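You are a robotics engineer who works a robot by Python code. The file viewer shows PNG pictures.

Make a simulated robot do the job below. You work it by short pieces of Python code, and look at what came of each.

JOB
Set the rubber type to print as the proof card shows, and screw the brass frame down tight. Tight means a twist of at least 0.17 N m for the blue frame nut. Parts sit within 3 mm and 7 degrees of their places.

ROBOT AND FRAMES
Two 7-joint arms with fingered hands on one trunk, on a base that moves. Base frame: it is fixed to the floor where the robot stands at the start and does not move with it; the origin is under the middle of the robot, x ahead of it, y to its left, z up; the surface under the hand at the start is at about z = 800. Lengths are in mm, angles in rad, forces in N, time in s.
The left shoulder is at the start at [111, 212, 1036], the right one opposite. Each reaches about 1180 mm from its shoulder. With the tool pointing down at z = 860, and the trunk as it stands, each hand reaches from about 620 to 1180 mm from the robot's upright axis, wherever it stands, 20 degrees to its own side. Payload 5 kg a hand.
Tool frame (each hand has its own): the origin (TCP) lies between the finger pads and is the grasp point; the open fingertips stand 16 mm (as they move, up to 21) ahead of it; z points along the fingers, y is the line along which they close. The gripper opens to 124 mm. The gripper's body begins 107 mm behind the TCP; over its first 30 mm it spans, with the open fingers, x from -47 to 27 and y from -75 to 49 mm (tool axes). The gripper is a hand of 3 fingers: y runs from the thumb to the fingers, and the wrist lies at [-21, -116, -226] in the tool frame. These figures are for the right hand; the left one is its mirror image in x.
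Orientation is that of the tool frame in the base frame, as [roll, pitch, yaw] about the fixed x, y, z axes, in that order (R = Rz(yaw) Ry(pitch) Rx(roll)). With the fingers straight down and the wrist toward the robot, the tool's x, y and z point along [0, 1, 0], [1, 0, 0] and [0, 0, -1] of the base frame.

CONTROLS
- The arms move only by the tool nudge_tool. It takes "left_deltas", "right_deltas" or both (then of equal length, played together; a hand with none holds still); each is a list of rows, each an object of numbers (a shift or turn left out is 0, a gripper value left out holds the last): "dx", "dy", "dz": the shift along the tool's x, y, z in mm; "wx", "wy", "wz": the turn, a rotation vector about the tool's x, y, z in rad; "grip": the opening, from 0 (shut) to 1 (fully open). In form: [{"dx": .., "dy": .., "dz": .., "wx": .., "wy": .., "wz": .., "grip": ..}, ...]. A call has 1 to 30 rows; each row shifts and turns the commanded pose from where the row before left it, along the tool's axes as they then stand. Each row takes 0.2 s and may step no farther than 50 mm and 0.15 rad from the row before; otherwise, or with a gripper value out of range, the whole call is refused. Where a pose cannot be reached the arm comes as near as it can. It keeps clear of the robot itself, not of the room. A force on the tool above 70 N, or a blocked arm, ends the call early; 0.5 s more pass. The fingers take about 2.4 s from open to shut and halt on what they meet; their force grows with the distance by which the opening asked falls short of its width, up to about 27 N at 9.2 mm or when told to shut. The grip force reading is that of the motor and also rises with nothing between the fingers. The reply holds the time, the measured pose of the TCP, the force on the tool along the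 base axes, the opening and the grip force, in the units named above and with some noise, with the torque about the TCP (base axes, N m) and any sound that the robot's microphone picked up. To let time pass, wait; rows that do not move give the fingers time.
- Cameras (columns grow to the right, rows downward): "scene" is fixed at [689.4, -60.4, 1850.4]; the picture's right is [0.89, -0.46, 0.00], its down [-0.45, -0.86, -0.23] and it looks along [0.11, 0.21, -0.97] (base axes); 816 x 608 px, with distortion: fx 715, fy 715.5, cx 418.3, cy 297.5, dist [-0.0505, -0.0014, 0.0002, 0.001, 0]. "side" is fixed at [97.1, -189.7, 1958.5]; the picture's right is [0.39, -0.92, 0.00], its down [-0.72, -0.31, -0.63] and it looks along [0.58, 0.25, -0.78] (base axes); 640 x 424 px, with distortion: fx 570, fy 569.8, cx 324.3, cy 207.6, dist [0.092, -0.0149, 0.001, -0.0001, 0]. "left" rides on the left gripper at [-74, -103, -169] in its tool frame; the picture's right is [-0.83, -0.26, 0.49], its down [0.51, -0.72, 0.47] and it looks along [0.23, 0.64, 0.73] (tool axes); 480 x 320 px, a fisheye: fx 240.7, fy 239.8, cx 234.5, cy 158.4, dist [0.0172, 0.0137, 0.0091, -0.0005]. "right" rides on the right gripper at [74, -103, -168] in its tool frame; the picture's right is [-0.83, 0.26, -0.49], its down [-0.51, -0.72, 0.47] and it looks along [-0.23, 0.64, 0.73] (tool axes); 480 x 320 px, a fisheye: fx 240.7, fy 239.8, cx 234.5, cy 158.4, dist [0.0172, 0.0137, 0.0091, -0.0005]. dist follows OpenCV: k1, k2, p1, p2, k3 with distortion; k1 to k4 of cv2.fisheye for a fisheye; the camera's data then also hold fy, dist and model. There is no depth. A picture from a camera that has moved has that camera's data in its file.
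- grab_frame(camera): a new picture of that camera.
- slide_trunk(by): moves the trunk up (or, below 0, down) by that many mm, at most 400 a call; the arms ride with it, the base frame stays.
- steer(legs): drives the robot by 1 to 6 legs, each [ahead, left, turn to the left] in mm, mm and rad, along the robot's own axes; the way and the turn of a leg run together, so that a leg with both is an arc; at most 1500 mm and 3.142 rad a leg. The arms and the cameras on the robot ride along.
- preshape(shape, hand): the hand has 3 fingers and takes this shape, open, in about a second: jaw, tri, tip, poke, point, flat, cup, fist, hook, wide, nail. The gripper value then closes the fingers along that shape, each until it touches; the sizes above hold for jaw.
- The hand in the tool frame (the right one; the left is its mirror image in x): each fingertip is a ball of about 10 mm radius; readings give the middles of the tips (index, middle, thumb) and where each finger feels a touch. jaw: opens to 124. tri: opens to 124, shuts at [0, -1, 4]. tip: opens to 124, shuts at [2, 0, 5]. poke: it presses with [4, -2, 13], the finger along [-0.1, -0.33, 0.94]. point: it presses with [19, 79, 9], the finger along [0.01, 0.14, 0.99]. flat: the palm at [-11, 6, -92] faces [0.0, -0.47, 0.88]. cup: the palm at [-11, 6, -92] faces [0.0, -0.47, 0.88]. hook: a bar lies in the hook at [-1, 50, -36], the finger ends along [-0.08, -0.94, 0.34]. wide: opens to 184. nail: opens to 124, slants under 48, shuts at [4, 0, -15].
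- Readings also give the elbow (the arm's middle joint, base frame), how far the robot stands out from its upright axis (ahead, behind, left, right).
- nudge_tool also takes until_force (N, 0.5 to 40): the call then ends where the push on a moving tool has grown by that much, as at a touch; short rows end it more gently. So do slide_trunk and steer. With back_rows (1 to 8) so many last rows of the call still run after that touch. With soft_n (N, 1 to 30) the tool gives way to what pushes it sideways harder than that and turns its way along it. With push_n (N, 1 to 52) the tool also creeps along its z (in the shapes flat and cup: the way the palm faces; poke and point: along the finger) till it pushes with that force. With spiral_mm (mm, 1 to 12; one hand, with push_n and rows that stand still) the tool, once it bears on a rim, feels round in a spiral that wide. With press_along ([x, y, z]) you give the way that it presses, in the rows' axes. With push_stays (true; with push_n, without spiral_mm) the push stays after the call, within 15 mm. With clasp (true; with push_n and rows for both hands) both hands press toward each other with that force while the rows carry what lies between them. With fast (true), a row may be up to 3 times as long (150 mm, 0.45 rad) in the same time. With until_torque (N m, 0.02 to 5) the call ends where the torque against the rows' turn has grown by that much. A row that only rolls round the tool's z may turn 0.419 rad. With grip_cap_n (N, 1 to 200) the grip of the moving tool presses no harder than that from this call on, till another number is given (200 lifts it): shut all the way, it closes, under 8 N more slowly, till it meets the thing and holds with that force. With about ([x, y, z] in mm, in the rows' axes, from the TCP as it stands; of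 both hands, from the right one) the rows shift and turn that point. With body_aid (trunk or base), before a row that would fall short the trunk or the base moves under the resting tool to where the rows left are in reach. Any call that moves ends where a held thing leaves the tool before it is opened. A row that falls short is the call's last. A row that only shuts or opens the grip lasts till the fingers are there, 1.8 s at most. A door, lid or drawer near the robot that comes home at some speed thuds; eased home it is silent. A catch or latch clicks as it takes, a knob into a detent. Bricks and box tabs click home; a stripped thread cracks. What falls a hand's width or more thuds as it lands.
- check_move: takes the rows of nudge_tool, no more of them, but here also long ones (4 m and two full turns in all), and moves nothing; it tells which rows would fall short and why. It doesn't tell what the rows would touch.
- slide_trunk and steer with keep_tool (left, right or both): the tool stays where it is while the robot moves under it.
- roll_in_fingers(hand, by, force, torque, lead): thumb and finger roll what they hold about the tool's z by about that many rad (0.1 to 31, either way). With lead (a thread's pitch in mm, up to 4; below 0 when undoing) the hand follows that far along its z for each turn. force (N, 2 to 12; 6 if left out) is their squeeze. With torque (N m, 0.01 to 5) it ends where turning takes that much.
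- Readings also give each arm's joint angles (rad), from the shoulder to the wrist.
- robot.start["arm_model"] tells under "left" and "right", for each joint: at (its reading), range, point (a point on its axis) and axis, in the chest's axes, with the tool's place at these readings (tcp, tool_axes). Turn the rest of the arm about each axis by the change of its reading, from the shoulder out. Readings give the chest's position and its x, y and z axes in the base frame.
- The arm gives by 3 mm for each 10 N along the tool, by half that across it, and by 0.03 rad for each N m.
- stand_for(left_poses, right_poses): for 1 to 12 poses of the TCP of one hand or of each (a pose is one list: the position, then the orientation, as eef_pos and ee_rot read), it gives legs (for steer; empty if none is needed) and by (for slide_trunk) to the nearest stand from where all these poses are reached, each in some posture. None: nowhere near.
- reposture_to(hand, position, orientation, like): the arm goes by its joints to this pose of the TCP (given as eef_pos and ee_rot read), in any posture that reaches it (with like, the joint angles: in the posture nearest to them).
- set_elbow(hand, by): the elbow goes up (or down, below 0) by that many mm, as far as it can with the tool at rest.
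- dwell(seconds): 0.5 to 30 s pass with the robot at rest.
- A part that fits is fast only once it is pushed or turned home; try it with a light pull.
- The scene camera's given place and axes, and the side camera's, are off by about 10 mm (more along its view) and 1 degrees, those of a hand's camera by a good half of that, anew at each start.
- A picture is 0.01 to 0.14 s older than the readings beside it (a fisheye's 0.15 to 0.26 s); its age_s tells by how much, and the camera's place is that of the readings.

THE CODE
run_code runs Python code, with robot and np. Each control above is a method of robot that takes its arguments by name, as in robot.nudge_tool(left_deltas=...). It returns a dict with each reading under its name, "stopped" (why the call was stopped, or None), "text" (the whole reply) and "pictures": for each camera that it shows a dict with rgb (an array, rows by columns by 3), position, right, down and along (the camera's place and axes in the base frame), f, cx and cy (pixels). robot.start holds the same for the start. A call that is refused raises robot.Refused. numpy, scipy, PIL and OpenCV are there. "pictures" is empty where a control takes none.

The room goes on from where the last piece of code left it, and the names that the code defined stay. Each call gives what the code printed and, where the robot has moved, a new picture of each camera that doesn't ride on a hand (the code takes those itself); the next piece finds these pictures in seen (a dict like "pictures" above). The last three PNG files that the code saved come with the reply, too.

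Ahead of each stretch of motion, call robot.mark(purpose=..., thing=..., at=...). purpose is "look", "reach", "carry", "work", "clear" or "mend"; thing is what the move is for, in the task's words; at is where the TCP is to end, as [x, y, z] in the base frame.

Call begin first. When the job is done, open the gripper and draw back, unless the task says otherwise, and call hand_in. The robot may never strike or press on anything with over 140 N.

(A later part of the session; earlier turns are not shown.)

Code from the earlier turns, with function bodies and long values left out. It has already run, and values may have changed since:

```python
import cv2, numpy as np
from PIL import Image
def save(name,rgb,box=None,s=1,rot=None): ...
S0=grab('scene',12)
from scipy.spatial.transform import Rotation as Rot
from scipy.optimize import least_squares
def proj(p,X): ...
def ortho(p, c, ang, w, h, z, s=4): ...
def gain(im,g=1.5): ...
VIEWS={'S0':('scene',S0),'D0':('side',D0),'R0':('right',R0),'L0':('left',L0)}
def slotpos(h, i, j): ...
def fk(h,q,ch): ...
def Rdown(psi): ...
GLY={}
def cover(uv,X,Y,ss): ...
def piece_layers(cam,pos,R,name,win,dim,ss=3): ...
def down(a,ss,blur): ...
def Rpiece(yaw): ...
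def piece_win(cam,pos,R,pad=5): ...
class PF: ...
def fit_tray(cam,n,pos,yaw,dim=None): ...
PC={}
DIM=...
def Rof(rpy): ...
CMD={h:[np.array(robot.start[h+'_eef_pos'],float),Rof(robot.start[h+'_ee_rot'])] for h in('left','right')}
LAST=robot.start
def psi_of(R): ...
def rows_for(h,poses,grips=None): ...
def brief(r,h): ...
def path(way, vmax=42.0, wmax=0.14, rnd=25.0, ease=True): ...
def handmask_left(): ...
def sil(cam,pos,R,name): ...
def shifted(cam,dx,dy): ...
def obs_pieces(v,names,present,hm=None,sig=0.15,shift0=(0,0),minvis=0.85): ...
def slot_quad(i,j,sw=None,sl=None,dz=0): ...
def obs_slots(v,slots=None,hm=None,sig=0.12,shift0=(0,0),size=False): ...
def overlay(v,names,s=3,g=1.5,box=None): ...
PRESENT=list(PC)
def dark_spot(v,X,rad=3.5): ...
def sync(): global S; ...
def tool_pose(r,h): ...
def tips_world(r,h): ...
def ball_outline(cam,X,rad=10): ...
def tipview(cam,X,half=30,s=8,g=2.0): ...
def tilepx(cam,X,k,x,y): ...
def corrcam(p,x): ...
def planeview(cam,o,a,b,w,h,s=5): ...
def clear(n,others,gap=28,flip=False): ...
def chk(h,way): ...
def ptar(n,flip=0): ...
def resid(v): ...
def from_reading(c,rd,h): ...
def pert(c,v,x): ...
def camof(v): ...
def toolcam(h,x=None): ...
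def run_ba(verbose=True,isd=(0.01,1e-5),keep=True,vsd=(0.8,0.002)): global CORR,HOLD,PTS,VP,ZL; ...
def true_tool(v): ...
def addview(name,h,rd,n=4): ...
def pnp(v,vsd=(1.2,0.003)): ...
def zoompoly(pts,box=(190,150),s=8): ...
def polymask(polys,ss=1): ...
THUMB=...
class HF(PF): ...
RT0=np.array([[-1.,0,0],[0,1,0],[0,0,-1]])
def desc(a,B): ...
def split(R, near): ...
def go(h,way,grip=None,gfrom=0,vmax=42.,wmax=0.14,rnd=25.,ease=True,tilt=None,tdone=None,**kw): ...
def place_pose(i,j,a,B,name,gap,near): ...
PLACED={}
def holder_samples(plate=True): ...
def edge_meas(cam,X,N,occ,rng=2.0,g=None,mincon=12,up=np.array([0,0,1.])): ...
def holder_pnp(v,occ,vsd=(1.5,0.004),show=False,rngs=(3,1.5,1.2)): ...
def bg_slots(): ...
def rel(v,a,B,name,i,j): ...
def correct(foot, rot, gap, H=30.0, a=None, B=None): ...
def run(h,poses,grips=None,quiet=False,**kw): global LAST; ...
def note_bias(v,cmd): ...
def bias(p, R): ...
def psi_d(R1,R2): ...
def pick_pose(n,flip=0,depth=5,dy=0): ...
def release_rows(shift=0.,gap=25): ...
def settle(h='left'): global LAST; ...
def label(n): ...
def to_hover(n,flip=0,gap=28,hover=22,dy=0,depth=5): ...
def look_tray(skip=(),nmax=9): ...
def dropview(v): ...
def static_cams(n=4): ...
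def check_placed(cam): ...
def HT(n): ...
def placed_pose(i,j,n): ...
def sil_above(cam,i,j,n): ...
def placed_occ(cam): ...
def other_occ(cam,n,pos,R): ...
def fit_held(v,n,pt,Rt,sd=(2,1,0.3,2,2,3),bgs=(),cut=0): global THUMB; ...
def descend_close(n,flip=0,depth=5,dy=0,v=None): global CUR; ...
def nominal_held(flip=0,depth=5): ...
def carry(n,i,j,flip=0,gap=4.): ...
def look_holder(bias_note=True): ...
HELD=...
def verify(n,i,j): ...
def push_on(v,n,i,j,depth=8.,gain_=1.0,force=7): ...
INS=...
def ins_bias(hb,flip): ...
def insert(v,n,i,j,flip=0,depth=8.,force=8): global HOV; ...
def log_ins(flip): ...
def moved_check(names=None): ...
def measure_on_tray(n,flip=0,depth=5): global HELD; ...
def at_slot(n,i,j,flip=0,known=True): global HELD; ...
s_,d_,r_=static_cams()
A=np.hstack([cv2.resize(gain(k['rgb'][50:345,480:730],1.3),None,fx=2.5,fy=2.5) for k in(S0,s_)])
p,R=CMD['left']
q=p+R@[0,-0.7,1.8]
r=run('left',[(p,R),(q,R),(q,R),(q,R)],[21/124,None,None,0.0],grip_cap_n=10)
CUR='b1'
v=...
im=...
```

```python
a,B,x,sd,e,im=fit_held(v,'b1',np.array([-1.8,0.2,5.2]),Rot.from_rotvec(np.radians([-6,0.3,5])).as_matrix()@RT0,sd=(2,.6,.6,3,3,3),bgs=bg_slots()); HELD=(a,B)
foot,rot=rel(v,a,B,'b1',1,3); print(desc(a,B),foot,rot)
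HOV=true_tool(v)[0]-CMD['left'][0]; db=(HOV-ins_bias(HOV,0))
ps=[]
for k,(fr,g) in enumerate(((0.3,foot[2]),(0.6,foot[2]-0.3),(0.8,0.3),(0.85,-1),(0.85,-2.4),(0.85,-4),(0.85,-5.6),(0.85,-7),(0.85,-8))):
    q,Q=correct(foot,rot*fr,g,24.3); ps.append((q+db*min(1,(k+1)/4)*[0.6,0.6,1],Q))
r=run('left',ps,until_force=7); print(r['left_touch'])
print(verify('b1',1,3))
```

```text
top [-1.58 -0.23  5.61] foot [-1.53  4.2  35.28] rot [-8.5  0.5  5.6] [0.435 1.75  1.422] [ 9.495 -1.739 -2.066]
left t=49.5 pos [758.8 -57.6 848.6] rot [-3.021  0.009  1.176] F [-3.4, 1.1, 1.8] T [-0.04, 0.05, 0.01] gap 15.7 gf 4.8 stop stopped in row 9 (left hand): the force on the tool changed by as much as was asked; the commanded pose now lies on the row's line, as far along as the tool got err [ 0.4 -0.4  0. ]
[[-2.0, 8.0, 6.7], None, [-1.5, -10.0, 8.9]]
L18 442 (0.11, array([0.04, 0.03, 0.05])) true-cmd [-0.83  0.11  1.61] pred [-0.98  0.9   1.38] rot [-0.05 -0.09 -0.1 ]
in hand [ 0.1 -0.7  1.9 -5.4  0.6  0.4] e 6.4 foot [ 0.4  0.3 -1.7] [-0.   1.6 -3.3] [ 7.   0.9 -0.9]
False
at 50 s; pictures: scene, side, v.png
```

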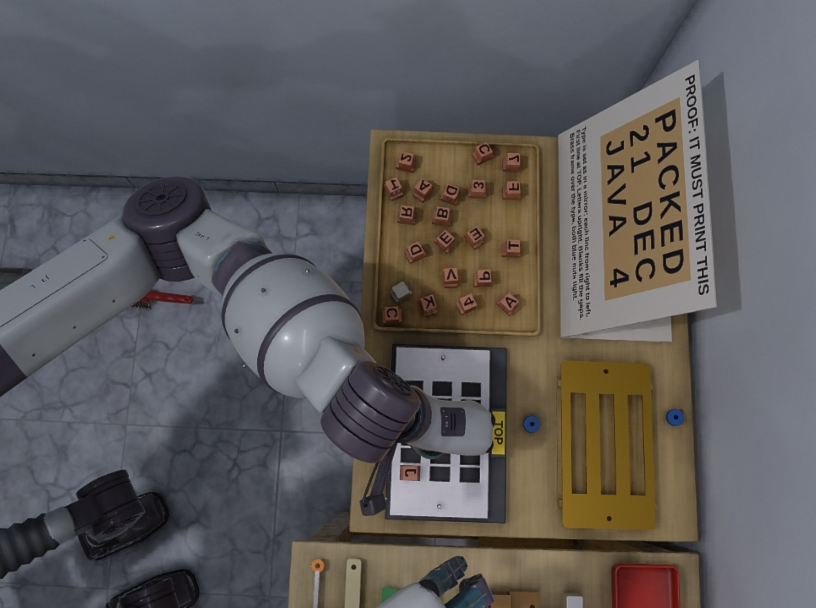

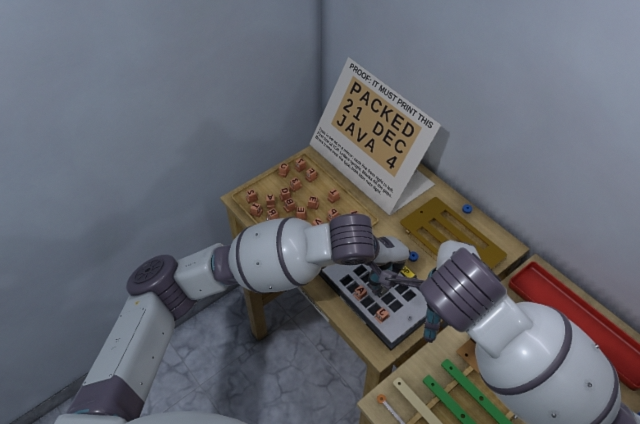

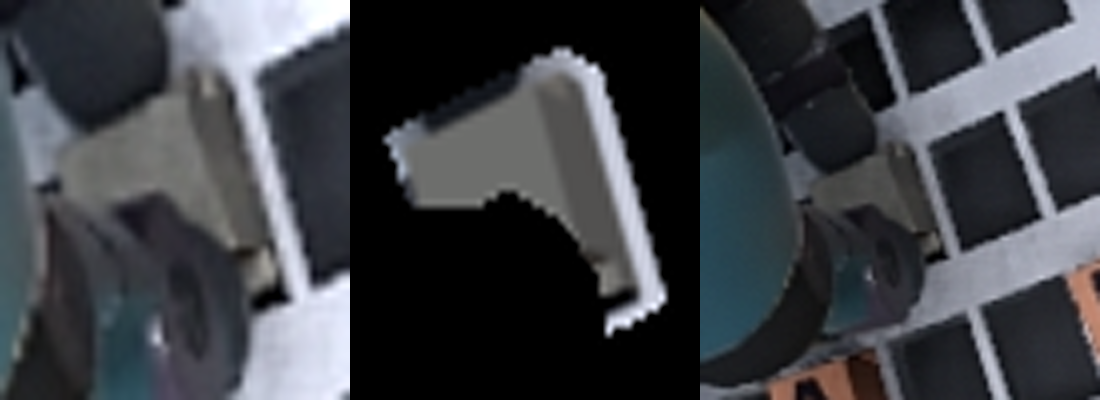

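```python
HELD=(HELD[0]+[0.1,-0.7,1.9],Rot.from_rotvec(np.radians([-5.4,0.6,0.4])).as_matrix()@HELD[1])
p,Q=CMD['left']; Rp=Rpiece(HOLD[3])
ps=[(p+Rp@[0,dv,-dz],Q) for dv,dz in((-1.4,-0.2),(-2.0,0.2),(-2.0,1.2),(-1.6,2.4),(-1.0,3.6),(-0.4,4.8),(0.1,6.0))]
r=run('left',ps,until_force=6); print(r['left_touch'])
settle(); print(verify('b1',1,3))
```

```text
left t=51.2 pos [757.1 -56.3 849.4] rot [-3.024  0.008  1.178] F [0.6, -0.6, 3.3] T [-0.04, -0.05, 0.03] gap 10.1 gf 4.5 stop stopped in row 6 (left hand): the force on the tool changed by as much as was asked; the commanded pose now lies on the row's line, as far along as the tool got err [-0.1  0.2  0.6]
[[-1.6, 12.1, 13.9], None, [-1.1, -7.1, 11.9]]
L19 440 (0.12, array([0.04, 0.03, 0.06])) true-cmd [-0.52 -0.12  0.74] pred [-0.99  0.9   1.38] rot [-0.1  -0.13 -0.06]
in hand [ 0.4 -0.7  0.   0.4  0.3 -3.9] e 8.3 foot [ 0.   0.6 -4. ] [-0.8 -0.3 -4. ] [6.6 1.8 3. ]
False
at 52 s; pictures: scene, side, v.png
```

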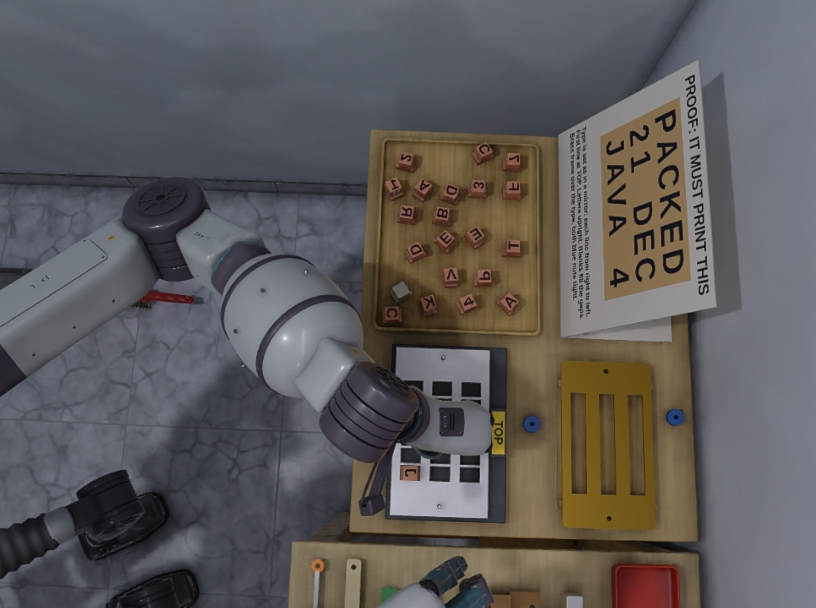

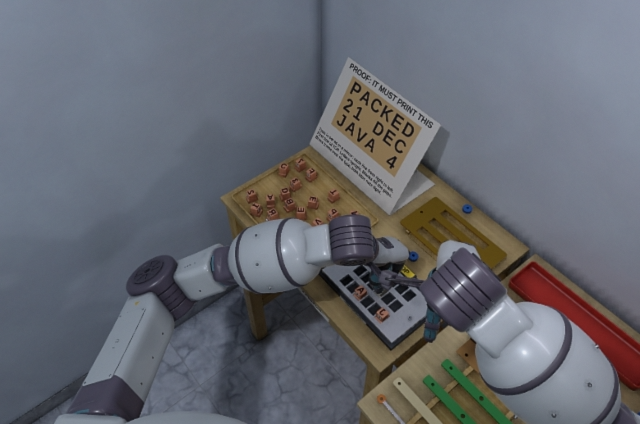

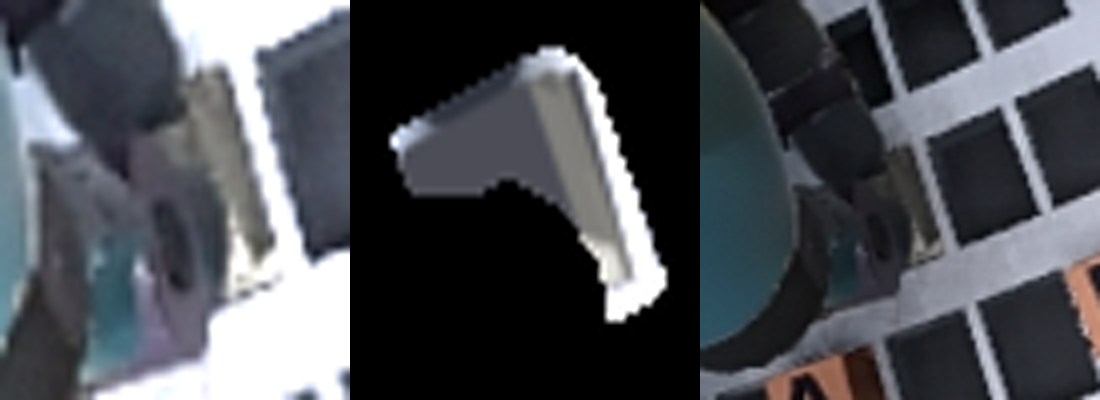

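```python
PLACED[1,3]='b1'
p,Q=CMD['left']; robot.mark(purpose='clear',thing='blank',at=[float(x) for x in p+[0,0,20]])
r=run('left',[(p+[0,0,3],Q),(p+[0,0,8],Q)],[20/124,None],quiet=True)
print(moved_check())
to_hover('A3',flip=1,dy=0.8,depth=5.5); settle(); v=look_tray(); note_bias(v,CMD['left'])
p,R=true_tool(v); print('A3 in tool',R.T@(PC['A3'][0]-p))
Image.fromarray(overlay(v,PRESENT)).save('a.png')
def holder_view():
    s_,d_,r_=static_cams(3); z=HOLD[2]+19.5
    Image.fromarray(np.vstack([gain(ortho(c,HOLD[:2],HOLD[3],250,150,z,3.4),1.25) for c in(s_,r_)])).save('hv.png')
holder_view()
```

```text
{'K': np.float64(0.96), 'C2': np.float64(0.93), 'b2': np.float64(0.94)}
left t=55.5 pos [896.1 293.4 852.2] rot [-3.137 -0.002  2.124] F [-0.4, -0.2, 0.2] T [0.01, -0.03, -0.01] gap 29.4 gf 0.0 stop None err [-3.4 -0.5 -2.9]
L20 pnp (7, np.float64(0.41927673593868664)) true-cmd [-3.56 -1.28 -2.07] pred [-1.13  0.3   0.34] rot [ 0.42 -0.56  0.1 ]
A3 in tool [-0.954  2.647 19.968]
at 56 s; pictures: scene, side, a.png, hv.png
```

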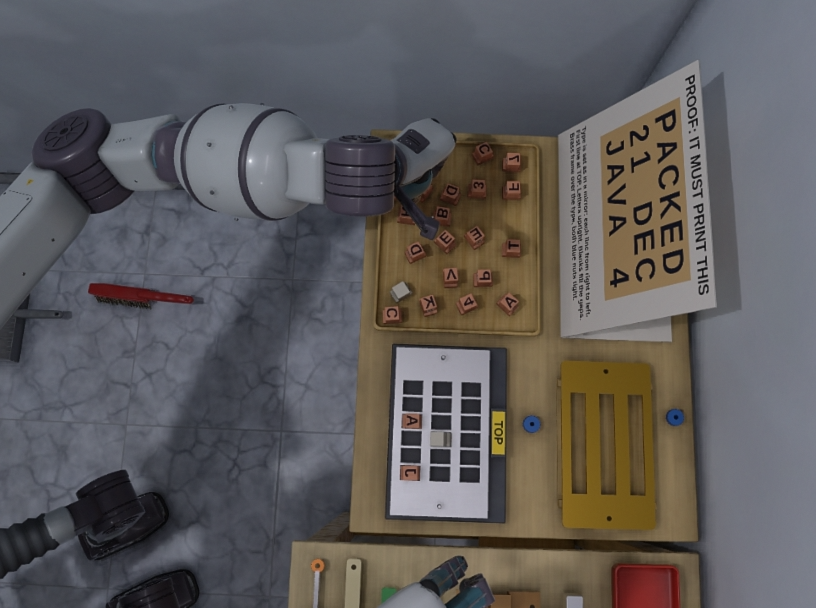

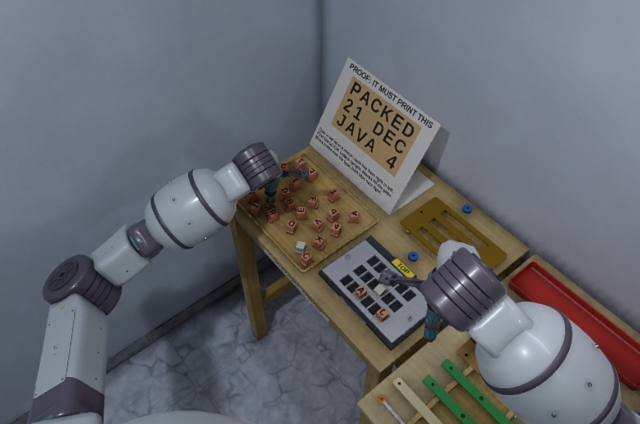

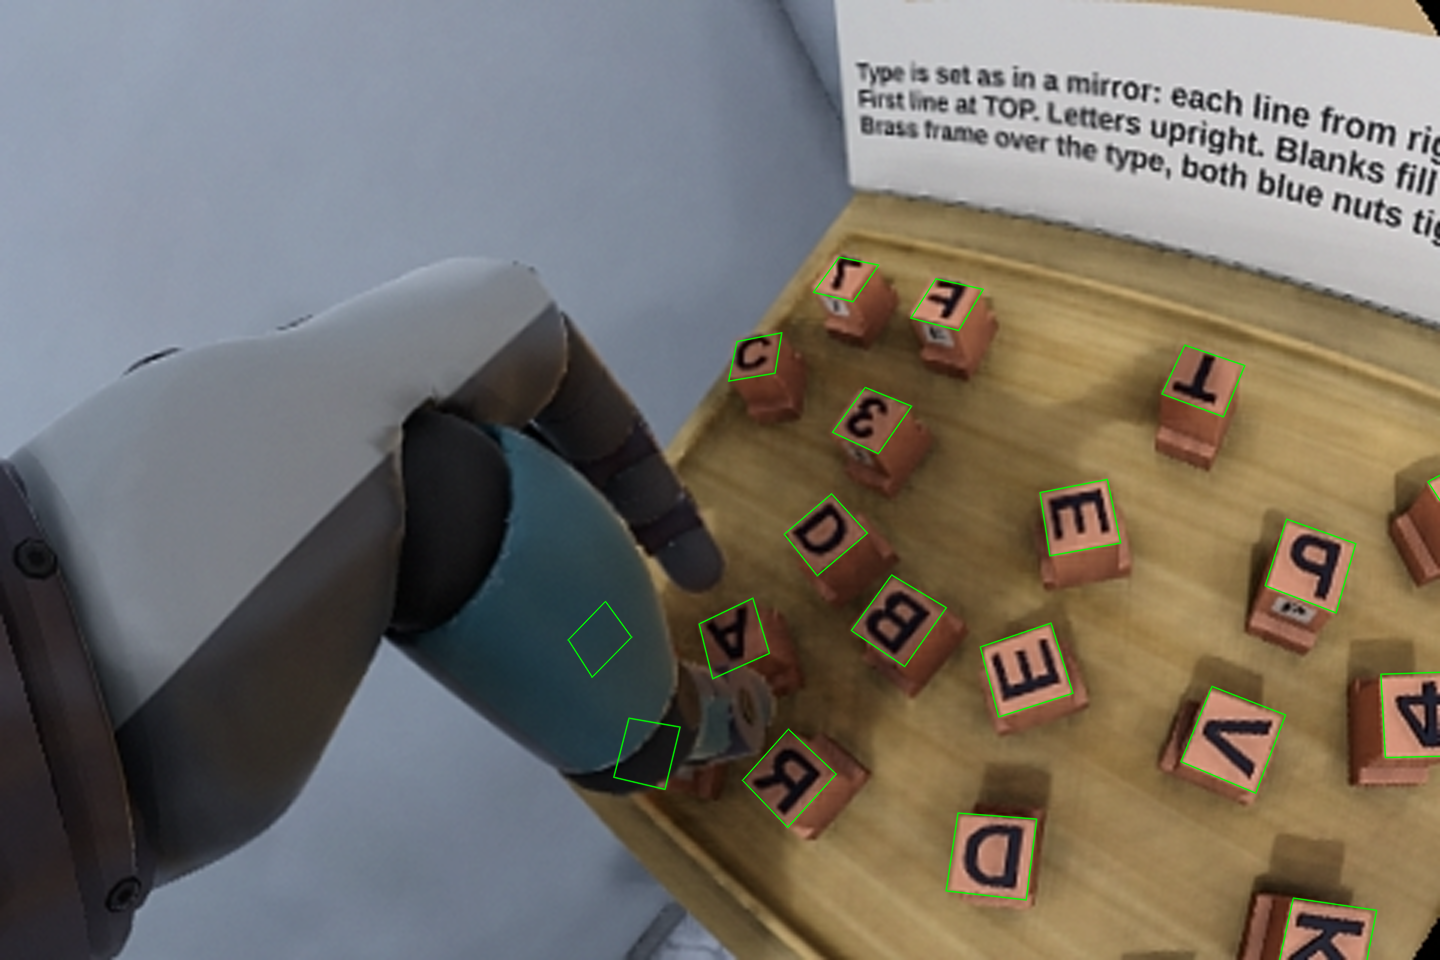

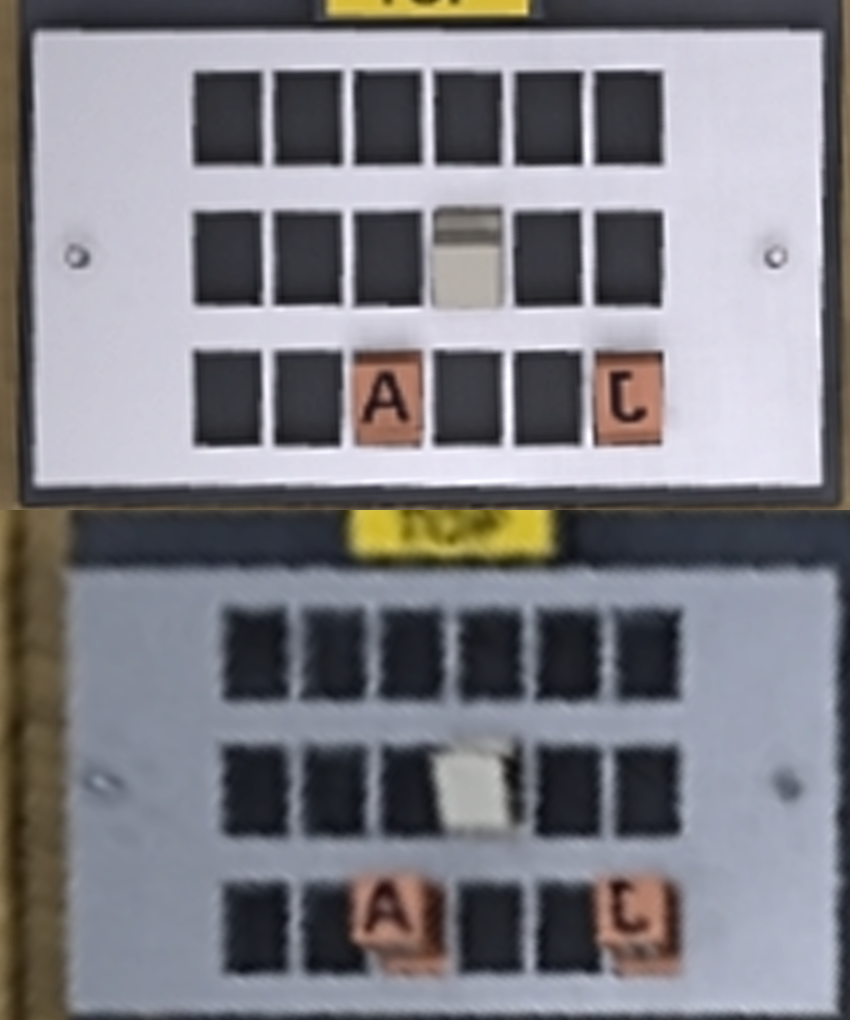

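```python
s_,d_,r_=static_cams(10)
def crop_at(c,X,half,s,g=1.3):
    uv=proj(c,X)[0]; x0,y0=int(uv[0])-half,int(uv[1])-half
    return cv2.resize(gain(c['rgb'][y0:y0+2*half,x0:x0+2*half],g),None,fx=s,fy=s,interpolation=cv2.INTER_CUBIC),(x0,y0)
def wire(im,c,o,s,pos,R,H,col=(255,0,0)):
    def pl(q): cv2.polylines(im,[(((proj(c,np.array(q,float)@R.T+pos)-o+.5)*s-.5)*16).astype(np.int32)],True,col,1,cv2.LINE_AA,4)
    pl([(-10,-10,0),(10,-10,0),(10,10,0),(-10,10,0)]); pl([(-10,-14,10-H),(10,-14,10-H),(10,14,10-H),(-10,14,10-H)])
Rp=Rpiece(HOLD[3]); R=Rp@Rot.from_euler('x',15,degrees=True).as_matrix(); ft=slotpos(HOLD,1,3)+Rp@[0,1.0,-5]; pos=ft+R@[0,0,24.3]
rows=[[],[]]
for c in(s_,d_,r_):
    im,o=crop_at(c,pos,16,15); rows[0].append(im.copy()); wire(im,c,o,15,pos,R,24.3); rows[1].append(im)
Image.fromarray(np.vstack([np.hstack(k) for k in rows])).save('a.png')
print(resid('L20'))
```

```text
{'D1': [-0.42, -0.37], 'E2': [0.02, 0.03], 'D2': [0.15, -0.02], 'E1': [-0.14, -0.36], 'C1': [0.3, 1.35], 'V': [-0.03, 0.22], 'P': [0.02, 0.01]}
at 56 s; pictures: a.png
```

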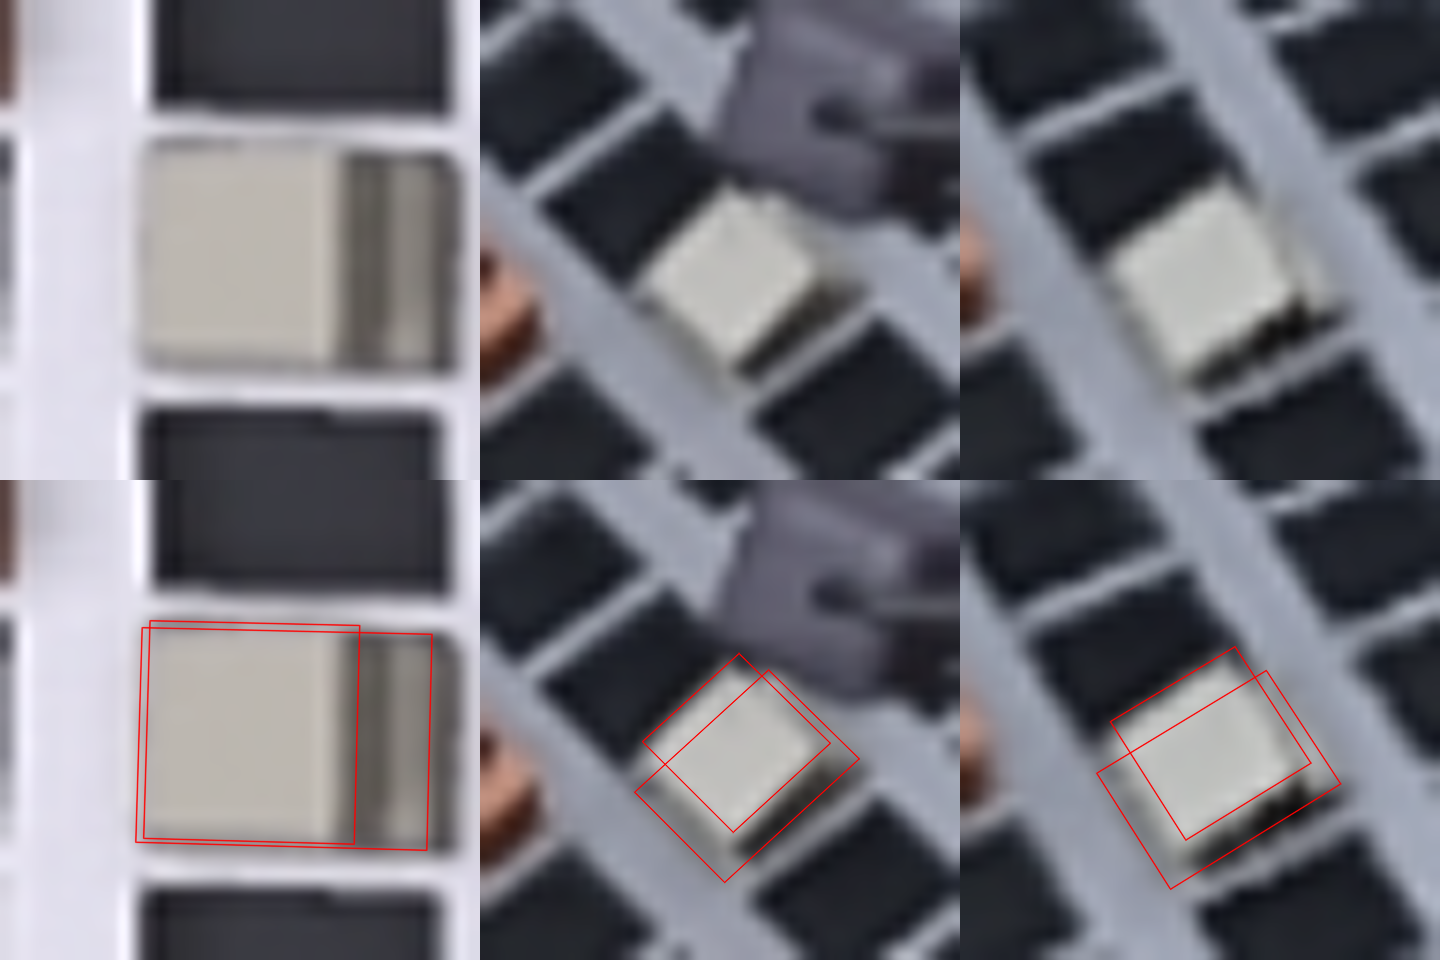

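```python
def descend_close(n,flip=0,depth=5.5,dy=0,v=None,force=10):
    global CUR
    g,psi=pick_pose(n,flip,depth,dy); b=bias(g,Rdown(psi))
    if v is not None: b=0.4*b+0.6*(true_tool(v)[0]-CMD['left'][0])
    g=g-b
    r=go('left',[(np.r_[g[:2],g[2]+14],psi),(g,psi)],vmax=9,rnd=3,until_force=4,quiet=True)
    if r['stopped']: print(brief(r,'left'),r.get('left_touch')); return False
    r=run('left',[tuple(CMD['left'])],[0.0],grip_cap_n=force); CUR=n; PRESENT.remove(n)
    print(r['left_fingertips'],r['left_touch'])
    return r['left_touch'][0] is not None and r['left_touch'][2] is not None
if descend_close('A3',1,5.5,0.8,v):
    measure_on_tray('A3',1,5.5); v=at_slot('A3',2,4,1)
    Image.fromarray(overlay(v,PRESENT)).save('a.png')
```

```text
left t=59.0 pos [899.4 294.1 830.1] rot [-3.139 -0.002  2.124] F [-0.2, 0.1, -0.1] T [-0.01, -0.01, -0.02] gap 18.5 gf 10.1 stop None err [-2.4 -1.2 -3.2]
[[-1.9, 18.3, 5.0], [13.2, -4.5, -62.9], [-0.4, -17.5, 2.3]] [[-2.1, 10.5, 5.7], None, [-0.7, -8.9, 2.9]]
L21 pnp (7, np.float64(0.09698490371683438)) true-cmd [-2.98 -0.94 -2.42] pred [-3.15 -1.02 -1.03] rot [0.04 0.2  0.06]
before top [-0.97 -0.48 -2.27] foot [-1.04 -0.4  27.73] rot [-0.2 -0.1  3.6] 
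now top [-0.55  2.51 -2.3 ] foot [ 0.68  2.78 27.67] rot [-0.4  2.4  4.2] e 5.8
left t=65.5 pos [722.9 -33.  896. ] rot [-3.137  0.038 -1.689] F [-0.2, -0.2, 0.3] T [0.02, -0.03, 0.02] gap 19.1 gf 9.9 stop None err [-1.9 -0.2  0.1]
left t=66.7 pos [709.4 -58.3 850.9] rot [-3.138  0.041 -1.98 ] F [-0.2, 0.1, -0.4] T [0.01, 0.0, -0.02] gap 19.1 gf 9.9 stop None err [-1.9 -0.4 -2.7]
L22 608 (0.12, array([0.04, 0.03, 0.07])) true-cmd [-1.42 -1.04 -1.4 ] pred [-0.79 -3.46 -0.25] rot [0.18 0.41 0.02]
top [-1.32  1.39 -2.03] foot [-1.    0.58 27.96] rot [1.6 0.5 5.2] [-0.77 -1.11  0.27  2.11 -1.74  0.99] e 10.1
foot [-3.676  0.172  2.161] [ 1.482  1.865 -1.046]
at 67 s; pictures: scene, side, t.png, h.png, a.png
```

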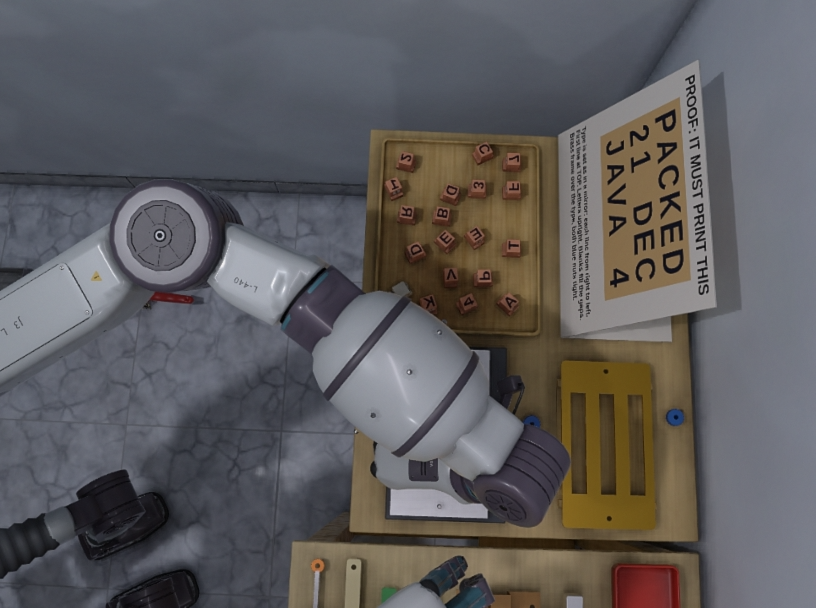

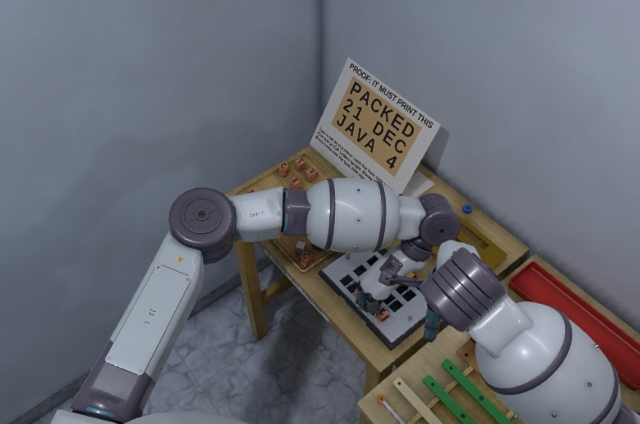

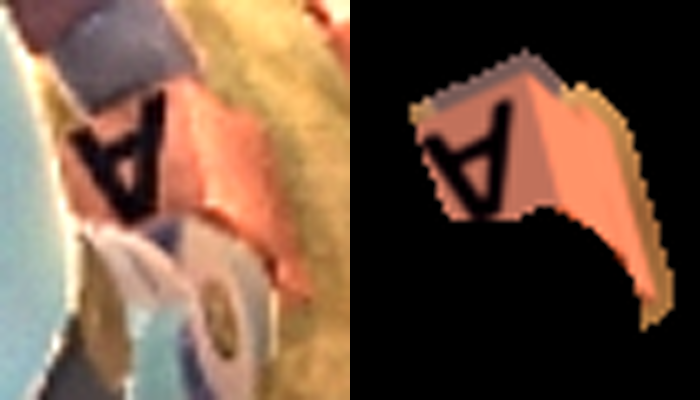

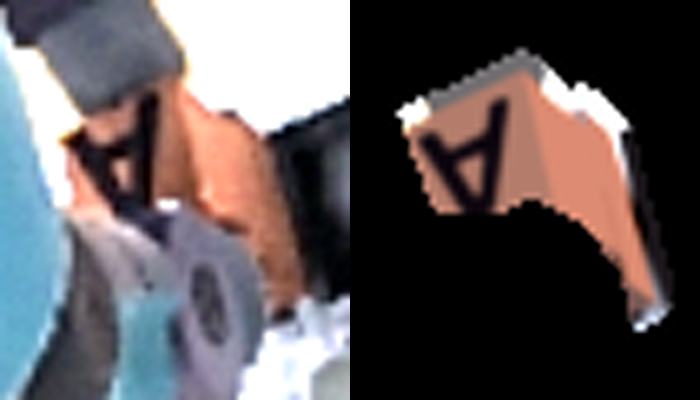

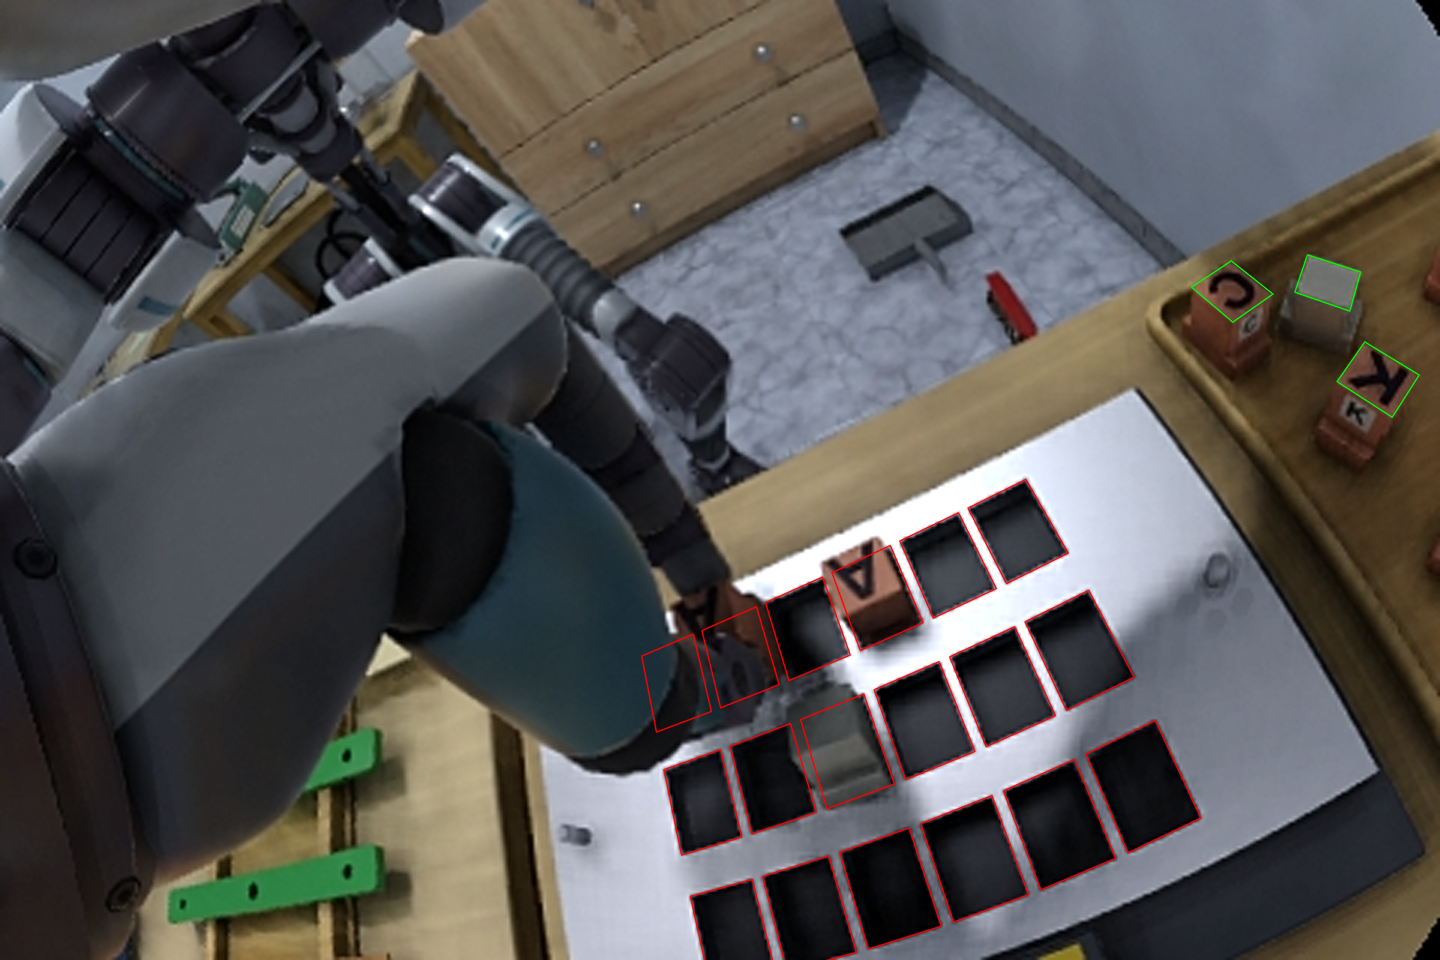

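```python
print(LAST['left_fingertips'],LAST['left_touch'],LAST['left_finger_gap'],LAST['left_finger_force'])
ims=[]
for z0 in(-2,0,2):
    a,B,x,sd,e,im=fit_held(v,'A3',np.array([-1,1.1,z0]),nominal_held(1)[1],sd=(2,1,1.5,5,5,4),bgs=bg_slots()); print(desc(a,B),sd.round(2),'e',round(e,1),rel(v,a,B,'A3',2,4))
Image.fromarray(im).save('h.png')
Image.fromarray(np.hstack([cv2.resize(gain(VIEWS[k][1]['rgb'][175:245,210:270],g),None,fx=8,fy=8,interpolation=cv2.INTER_CUBIC) for k,g in(('L12',2.2),('L21',2.6),(v,2.8))])).save('a.png')
```

```text
[[-1.9, 18.3, 5.0], [11.8, -4.2, -71.8], [-0.4, -17.5, 2.3]] [[-2.5, 11.7, 4.1], None, [-1.5, -9.3, 2.4]] 19.1 9.4
top [-0.47  2.29  0.75] foot [-0.88  1.61 30.74] rot [ 1.3 -0.8  3.8] [0.23 0.34 0.54 0.63 0.44 0.75] e 8.3 (array([-3.592, -0.854, -0.625]), array([1.144, 3.218, 0.405]))
top [-0.13  2.84  1.66] foot [-0.64  2.13 31.65] rot [ 1.3 -1.   3.8] [0.23 0.35 0.55 0.63 0.44 0.74] e 8.3 (array([-3.354, -1.358, -1.543]), array([1.194, 3.411, 0.381]))
top [-0.11  3.01  1.83] foot [-0.76  2.1  31.81] rot [ 1.7 -1.3  3.2] [0.22 0.34 0.51 0.64 0.43 0.75] e 8.1 (array([-3.475, -1.332, -1.703]), array([1.576, 3.679, 0.967]))
at 67 s; pictures: h.png, a.png
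```

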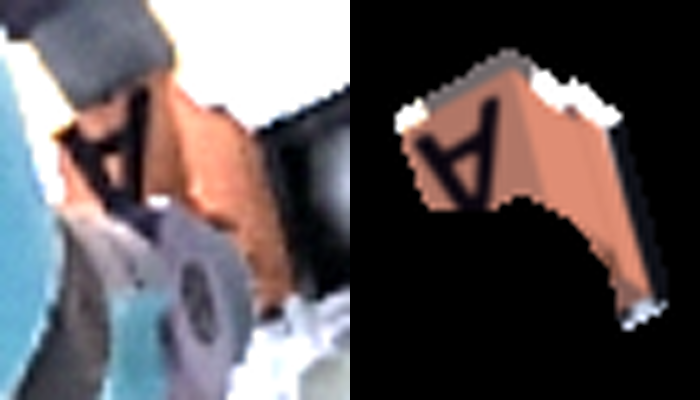

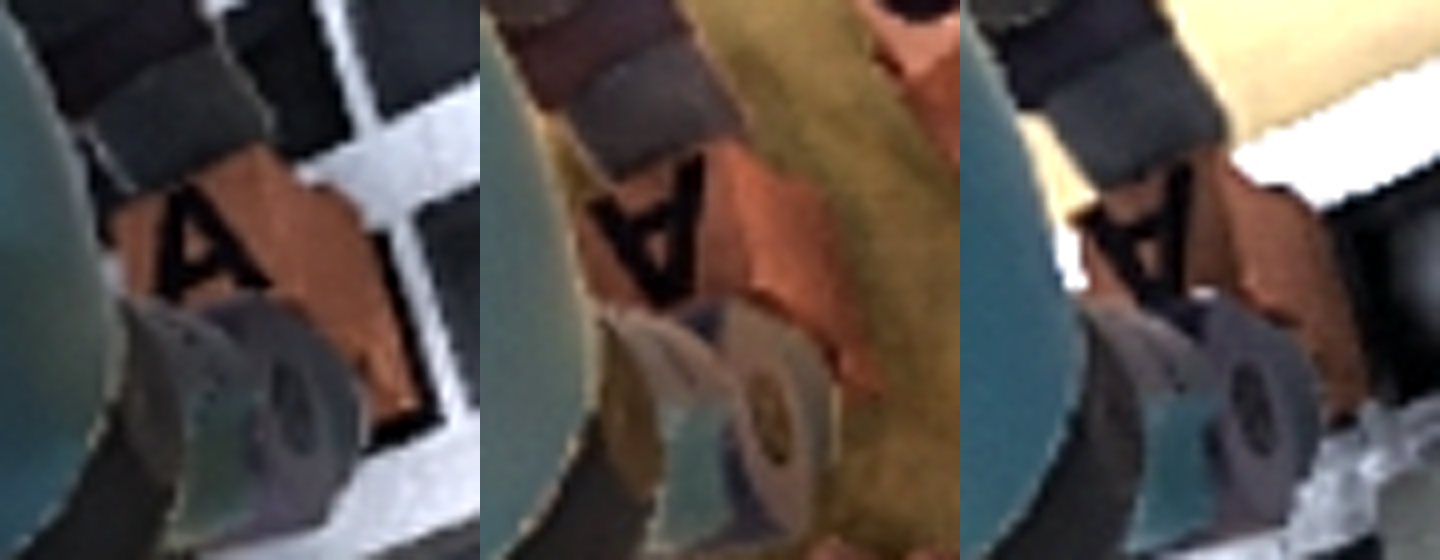

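```python
_pl=piece_layers
GL0=dict(GLY)
def fit_held(v,n,pt,Rt,sd=(2,1,0.3,2,2,3),bgs=(),cut=0):
    cam=camof(v); p,R=true_tool(v); sd=np.r_[sd,0.5,0.5].astype(float); x=np.zeros(8)
    dim=dict(DIM); dim['H']-=cut; dim['Hb']-=cut; dim['hf']=max(0.3,dim['hf']-cut)
    def pose(x):
        if n[0] in GL0: GLY[n[0]]=cv2.warpAffine(GL0[n[0]],np.float32([[1,0,x[6]/dim['gx']],[0,1,-x[7]/dim['gy']]]),(256,256))
        return pt+x[:3],Rot.from_rotvec(np.radians(x[3:6])).as_matrix()@Rt
    global THUMB
    T0_=THUMB
    for it in range(3):
        a,B=pose(x); THUMB=T0_|other_occ(cam,n,p+R@a,R@B)
        try: hf=HF(cam,n,p+R@a,R@B,bgs)
        finally: THUMB=T0_
        def f(y):
            a,B=pose(y-100); return np.r_[hf.res(p+R@a,R@B,dim),(y-100)/sd*35]
        def loss(z):
            o=np.array([2*(np.sqrt(1+z)-1),1/np.sqrt(1+z),-0.5*(1+z)**-1.5]); o[0,-8:]=z[-8:]; o[1,-8:]=1; o[2,-8:]=0; return o
        r=least_squares(f,x+100,diff_step=np.array([.0015]*3+[.006]*3+[.002]*2),loss=loss,f_scale=6,max_nfev=12); dx=r.x-100-x; x=r.x-100
        if it and np.abs(dx[:3]).max()<0.2: break
    a,B=pose(x); cov=np.linalg.inv(r.jac.T@r.jac)*35**2
    g=100/max(np.median(hf.y),1)
    im=np.hstack([cv2.resize(np.clip(k*g,0,255).astype(np.uint8),(350,400),interpolation=cv2.INTER_CUBIC) for k in(hf.img,hf.res(p+R@a,R@B,dim,show=True))])
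    GLY.update(GL0)
    return a,B,x,np.sqrt(np.diag(cov)),np.sqrt(np.mean(r.fun[:-8]**2)),im
a,B,x,sd,e,im=fit_held(v,'A3',np.array([-1.2,1.5,-0.8]),nominal_held(1)[1],sd=(2,.3,.7,4,4,3),bgs=bg_slots()); print(desc(a,B),x.round(2),'e',round(e,1),rel(v,a,B,'A3',2,4))
HELD=(a,B); foot,rot=rel(v,a,B,'A3',2,4)
q0,Q0=correct(foot*[0.3,0.3,1],rot*0.3,foot[2]+1.2); q,Q=correct(foot,rot*0.8,2.2)
r=run('left',[(q0,Q0),(q,Q)]); settle(); v=look_holder()
a,B,x,sd,e,im=fit_held(v,'A3',np.array([-1.2,1.5,-0.8]),nominal_held(1)[1],sd=(2,.3,.7,4,4,3),bgs=bg_slots()); print(desc(a,B),x.round(2),'e',round(e,1),rel(v,a,B,'A3',2,4))
HELD=(a,B); Image.fromarray(im).save('h.png')
```

```text
top [-0.77  1.51 -0.31] foot [-1.17  1.01 29.68] rot [ 0.9 -0.8  3.9] [ 0.43  0.01  0.49 -0.31 -1.41  0.02 -0.14 -0.49] e 8.2 (array([-3.884, -0.269,  0.446]), array([0.82 , 3.17 , 0.278]))
left t=68.0 pos [709.3 -60.7 854.2] rot [ 3.134 -0.003 -1.989] F [-0.3, 0.3, 0.5] T [0.05, 0.0, -0.03] gap 19.1 gf 10.1 stop None err [-1.3 -0.3 -1.2]
L23 616 (0.11, array([0.04, 0.03, 0.07])) true-cmd [-0.65 -0.86 -0.9 ] pred [-1.33 -1.42 -1.  ] rot [ 0.04  0.19 -0.01]
top [-0.84  1.43 -0.52] foot [-1.08  0.99 29.47] rot [ 0.8 -0.5  3.4] [ 0.36 -0.07  0.28 -0.44 -1.09 -0.52 -0.1  -0.5 ] e 8.8 (array([-0.416,  0.756,  2.904]), array([0.322, 0.291, 0.582]))
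at 68 s; pictures: scene, side, h.png
```

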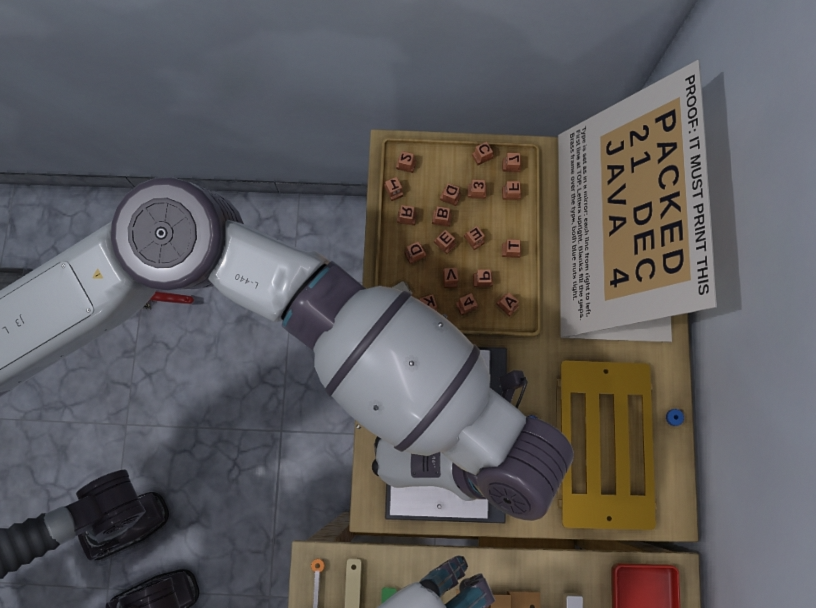

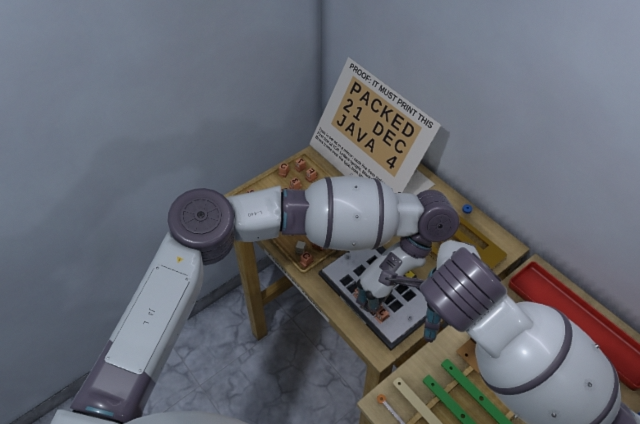

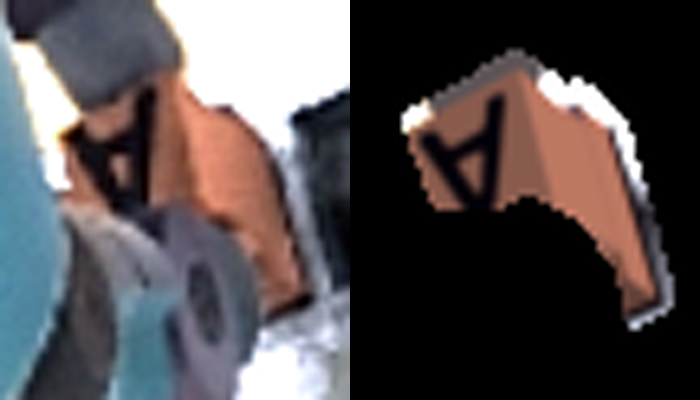

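```python
INS.append(dict(h=np.array([-0.65,-0.86,-0.9]),s=np.array([-0.85,-0.86,-0.9]),flip=1))
r=insert(v,'A3',2,4,1,depth=9)
if r['stopped']: print(Rpiece(HOLD[3]).T@np.array(r['left_contact_force']))
print(verify('A3',2,4))
```

```text
left t=70.6 pos [709.5 -60.1 841.1] rot [ 3.132 -0.006 -1.993] F [0.5, -0.5, 0.5] T [0.02, -0.02, 0.02] gap 18.9 gf 10.2 stop None err [-0.6  0.3 -2.4]
L24 607 (0.12, array([0.03, 0.03, 0.06])) true-cmd [-0.61 -1.79 -0.31] pred [-1.02 -1.16 -0.96] rot [-0.09  0.08  0.05]
in hand [-0.2  0.1  0.1  2.   3.1 -2.3  0.  -0.6] e 6.9 foot [ 0.7  0.7 -8.4] [ 2.1  1.8 -8.5] [ 2.4 -2.9  2.5]
False
at 71 s; pictures: scene, side, v.png
```

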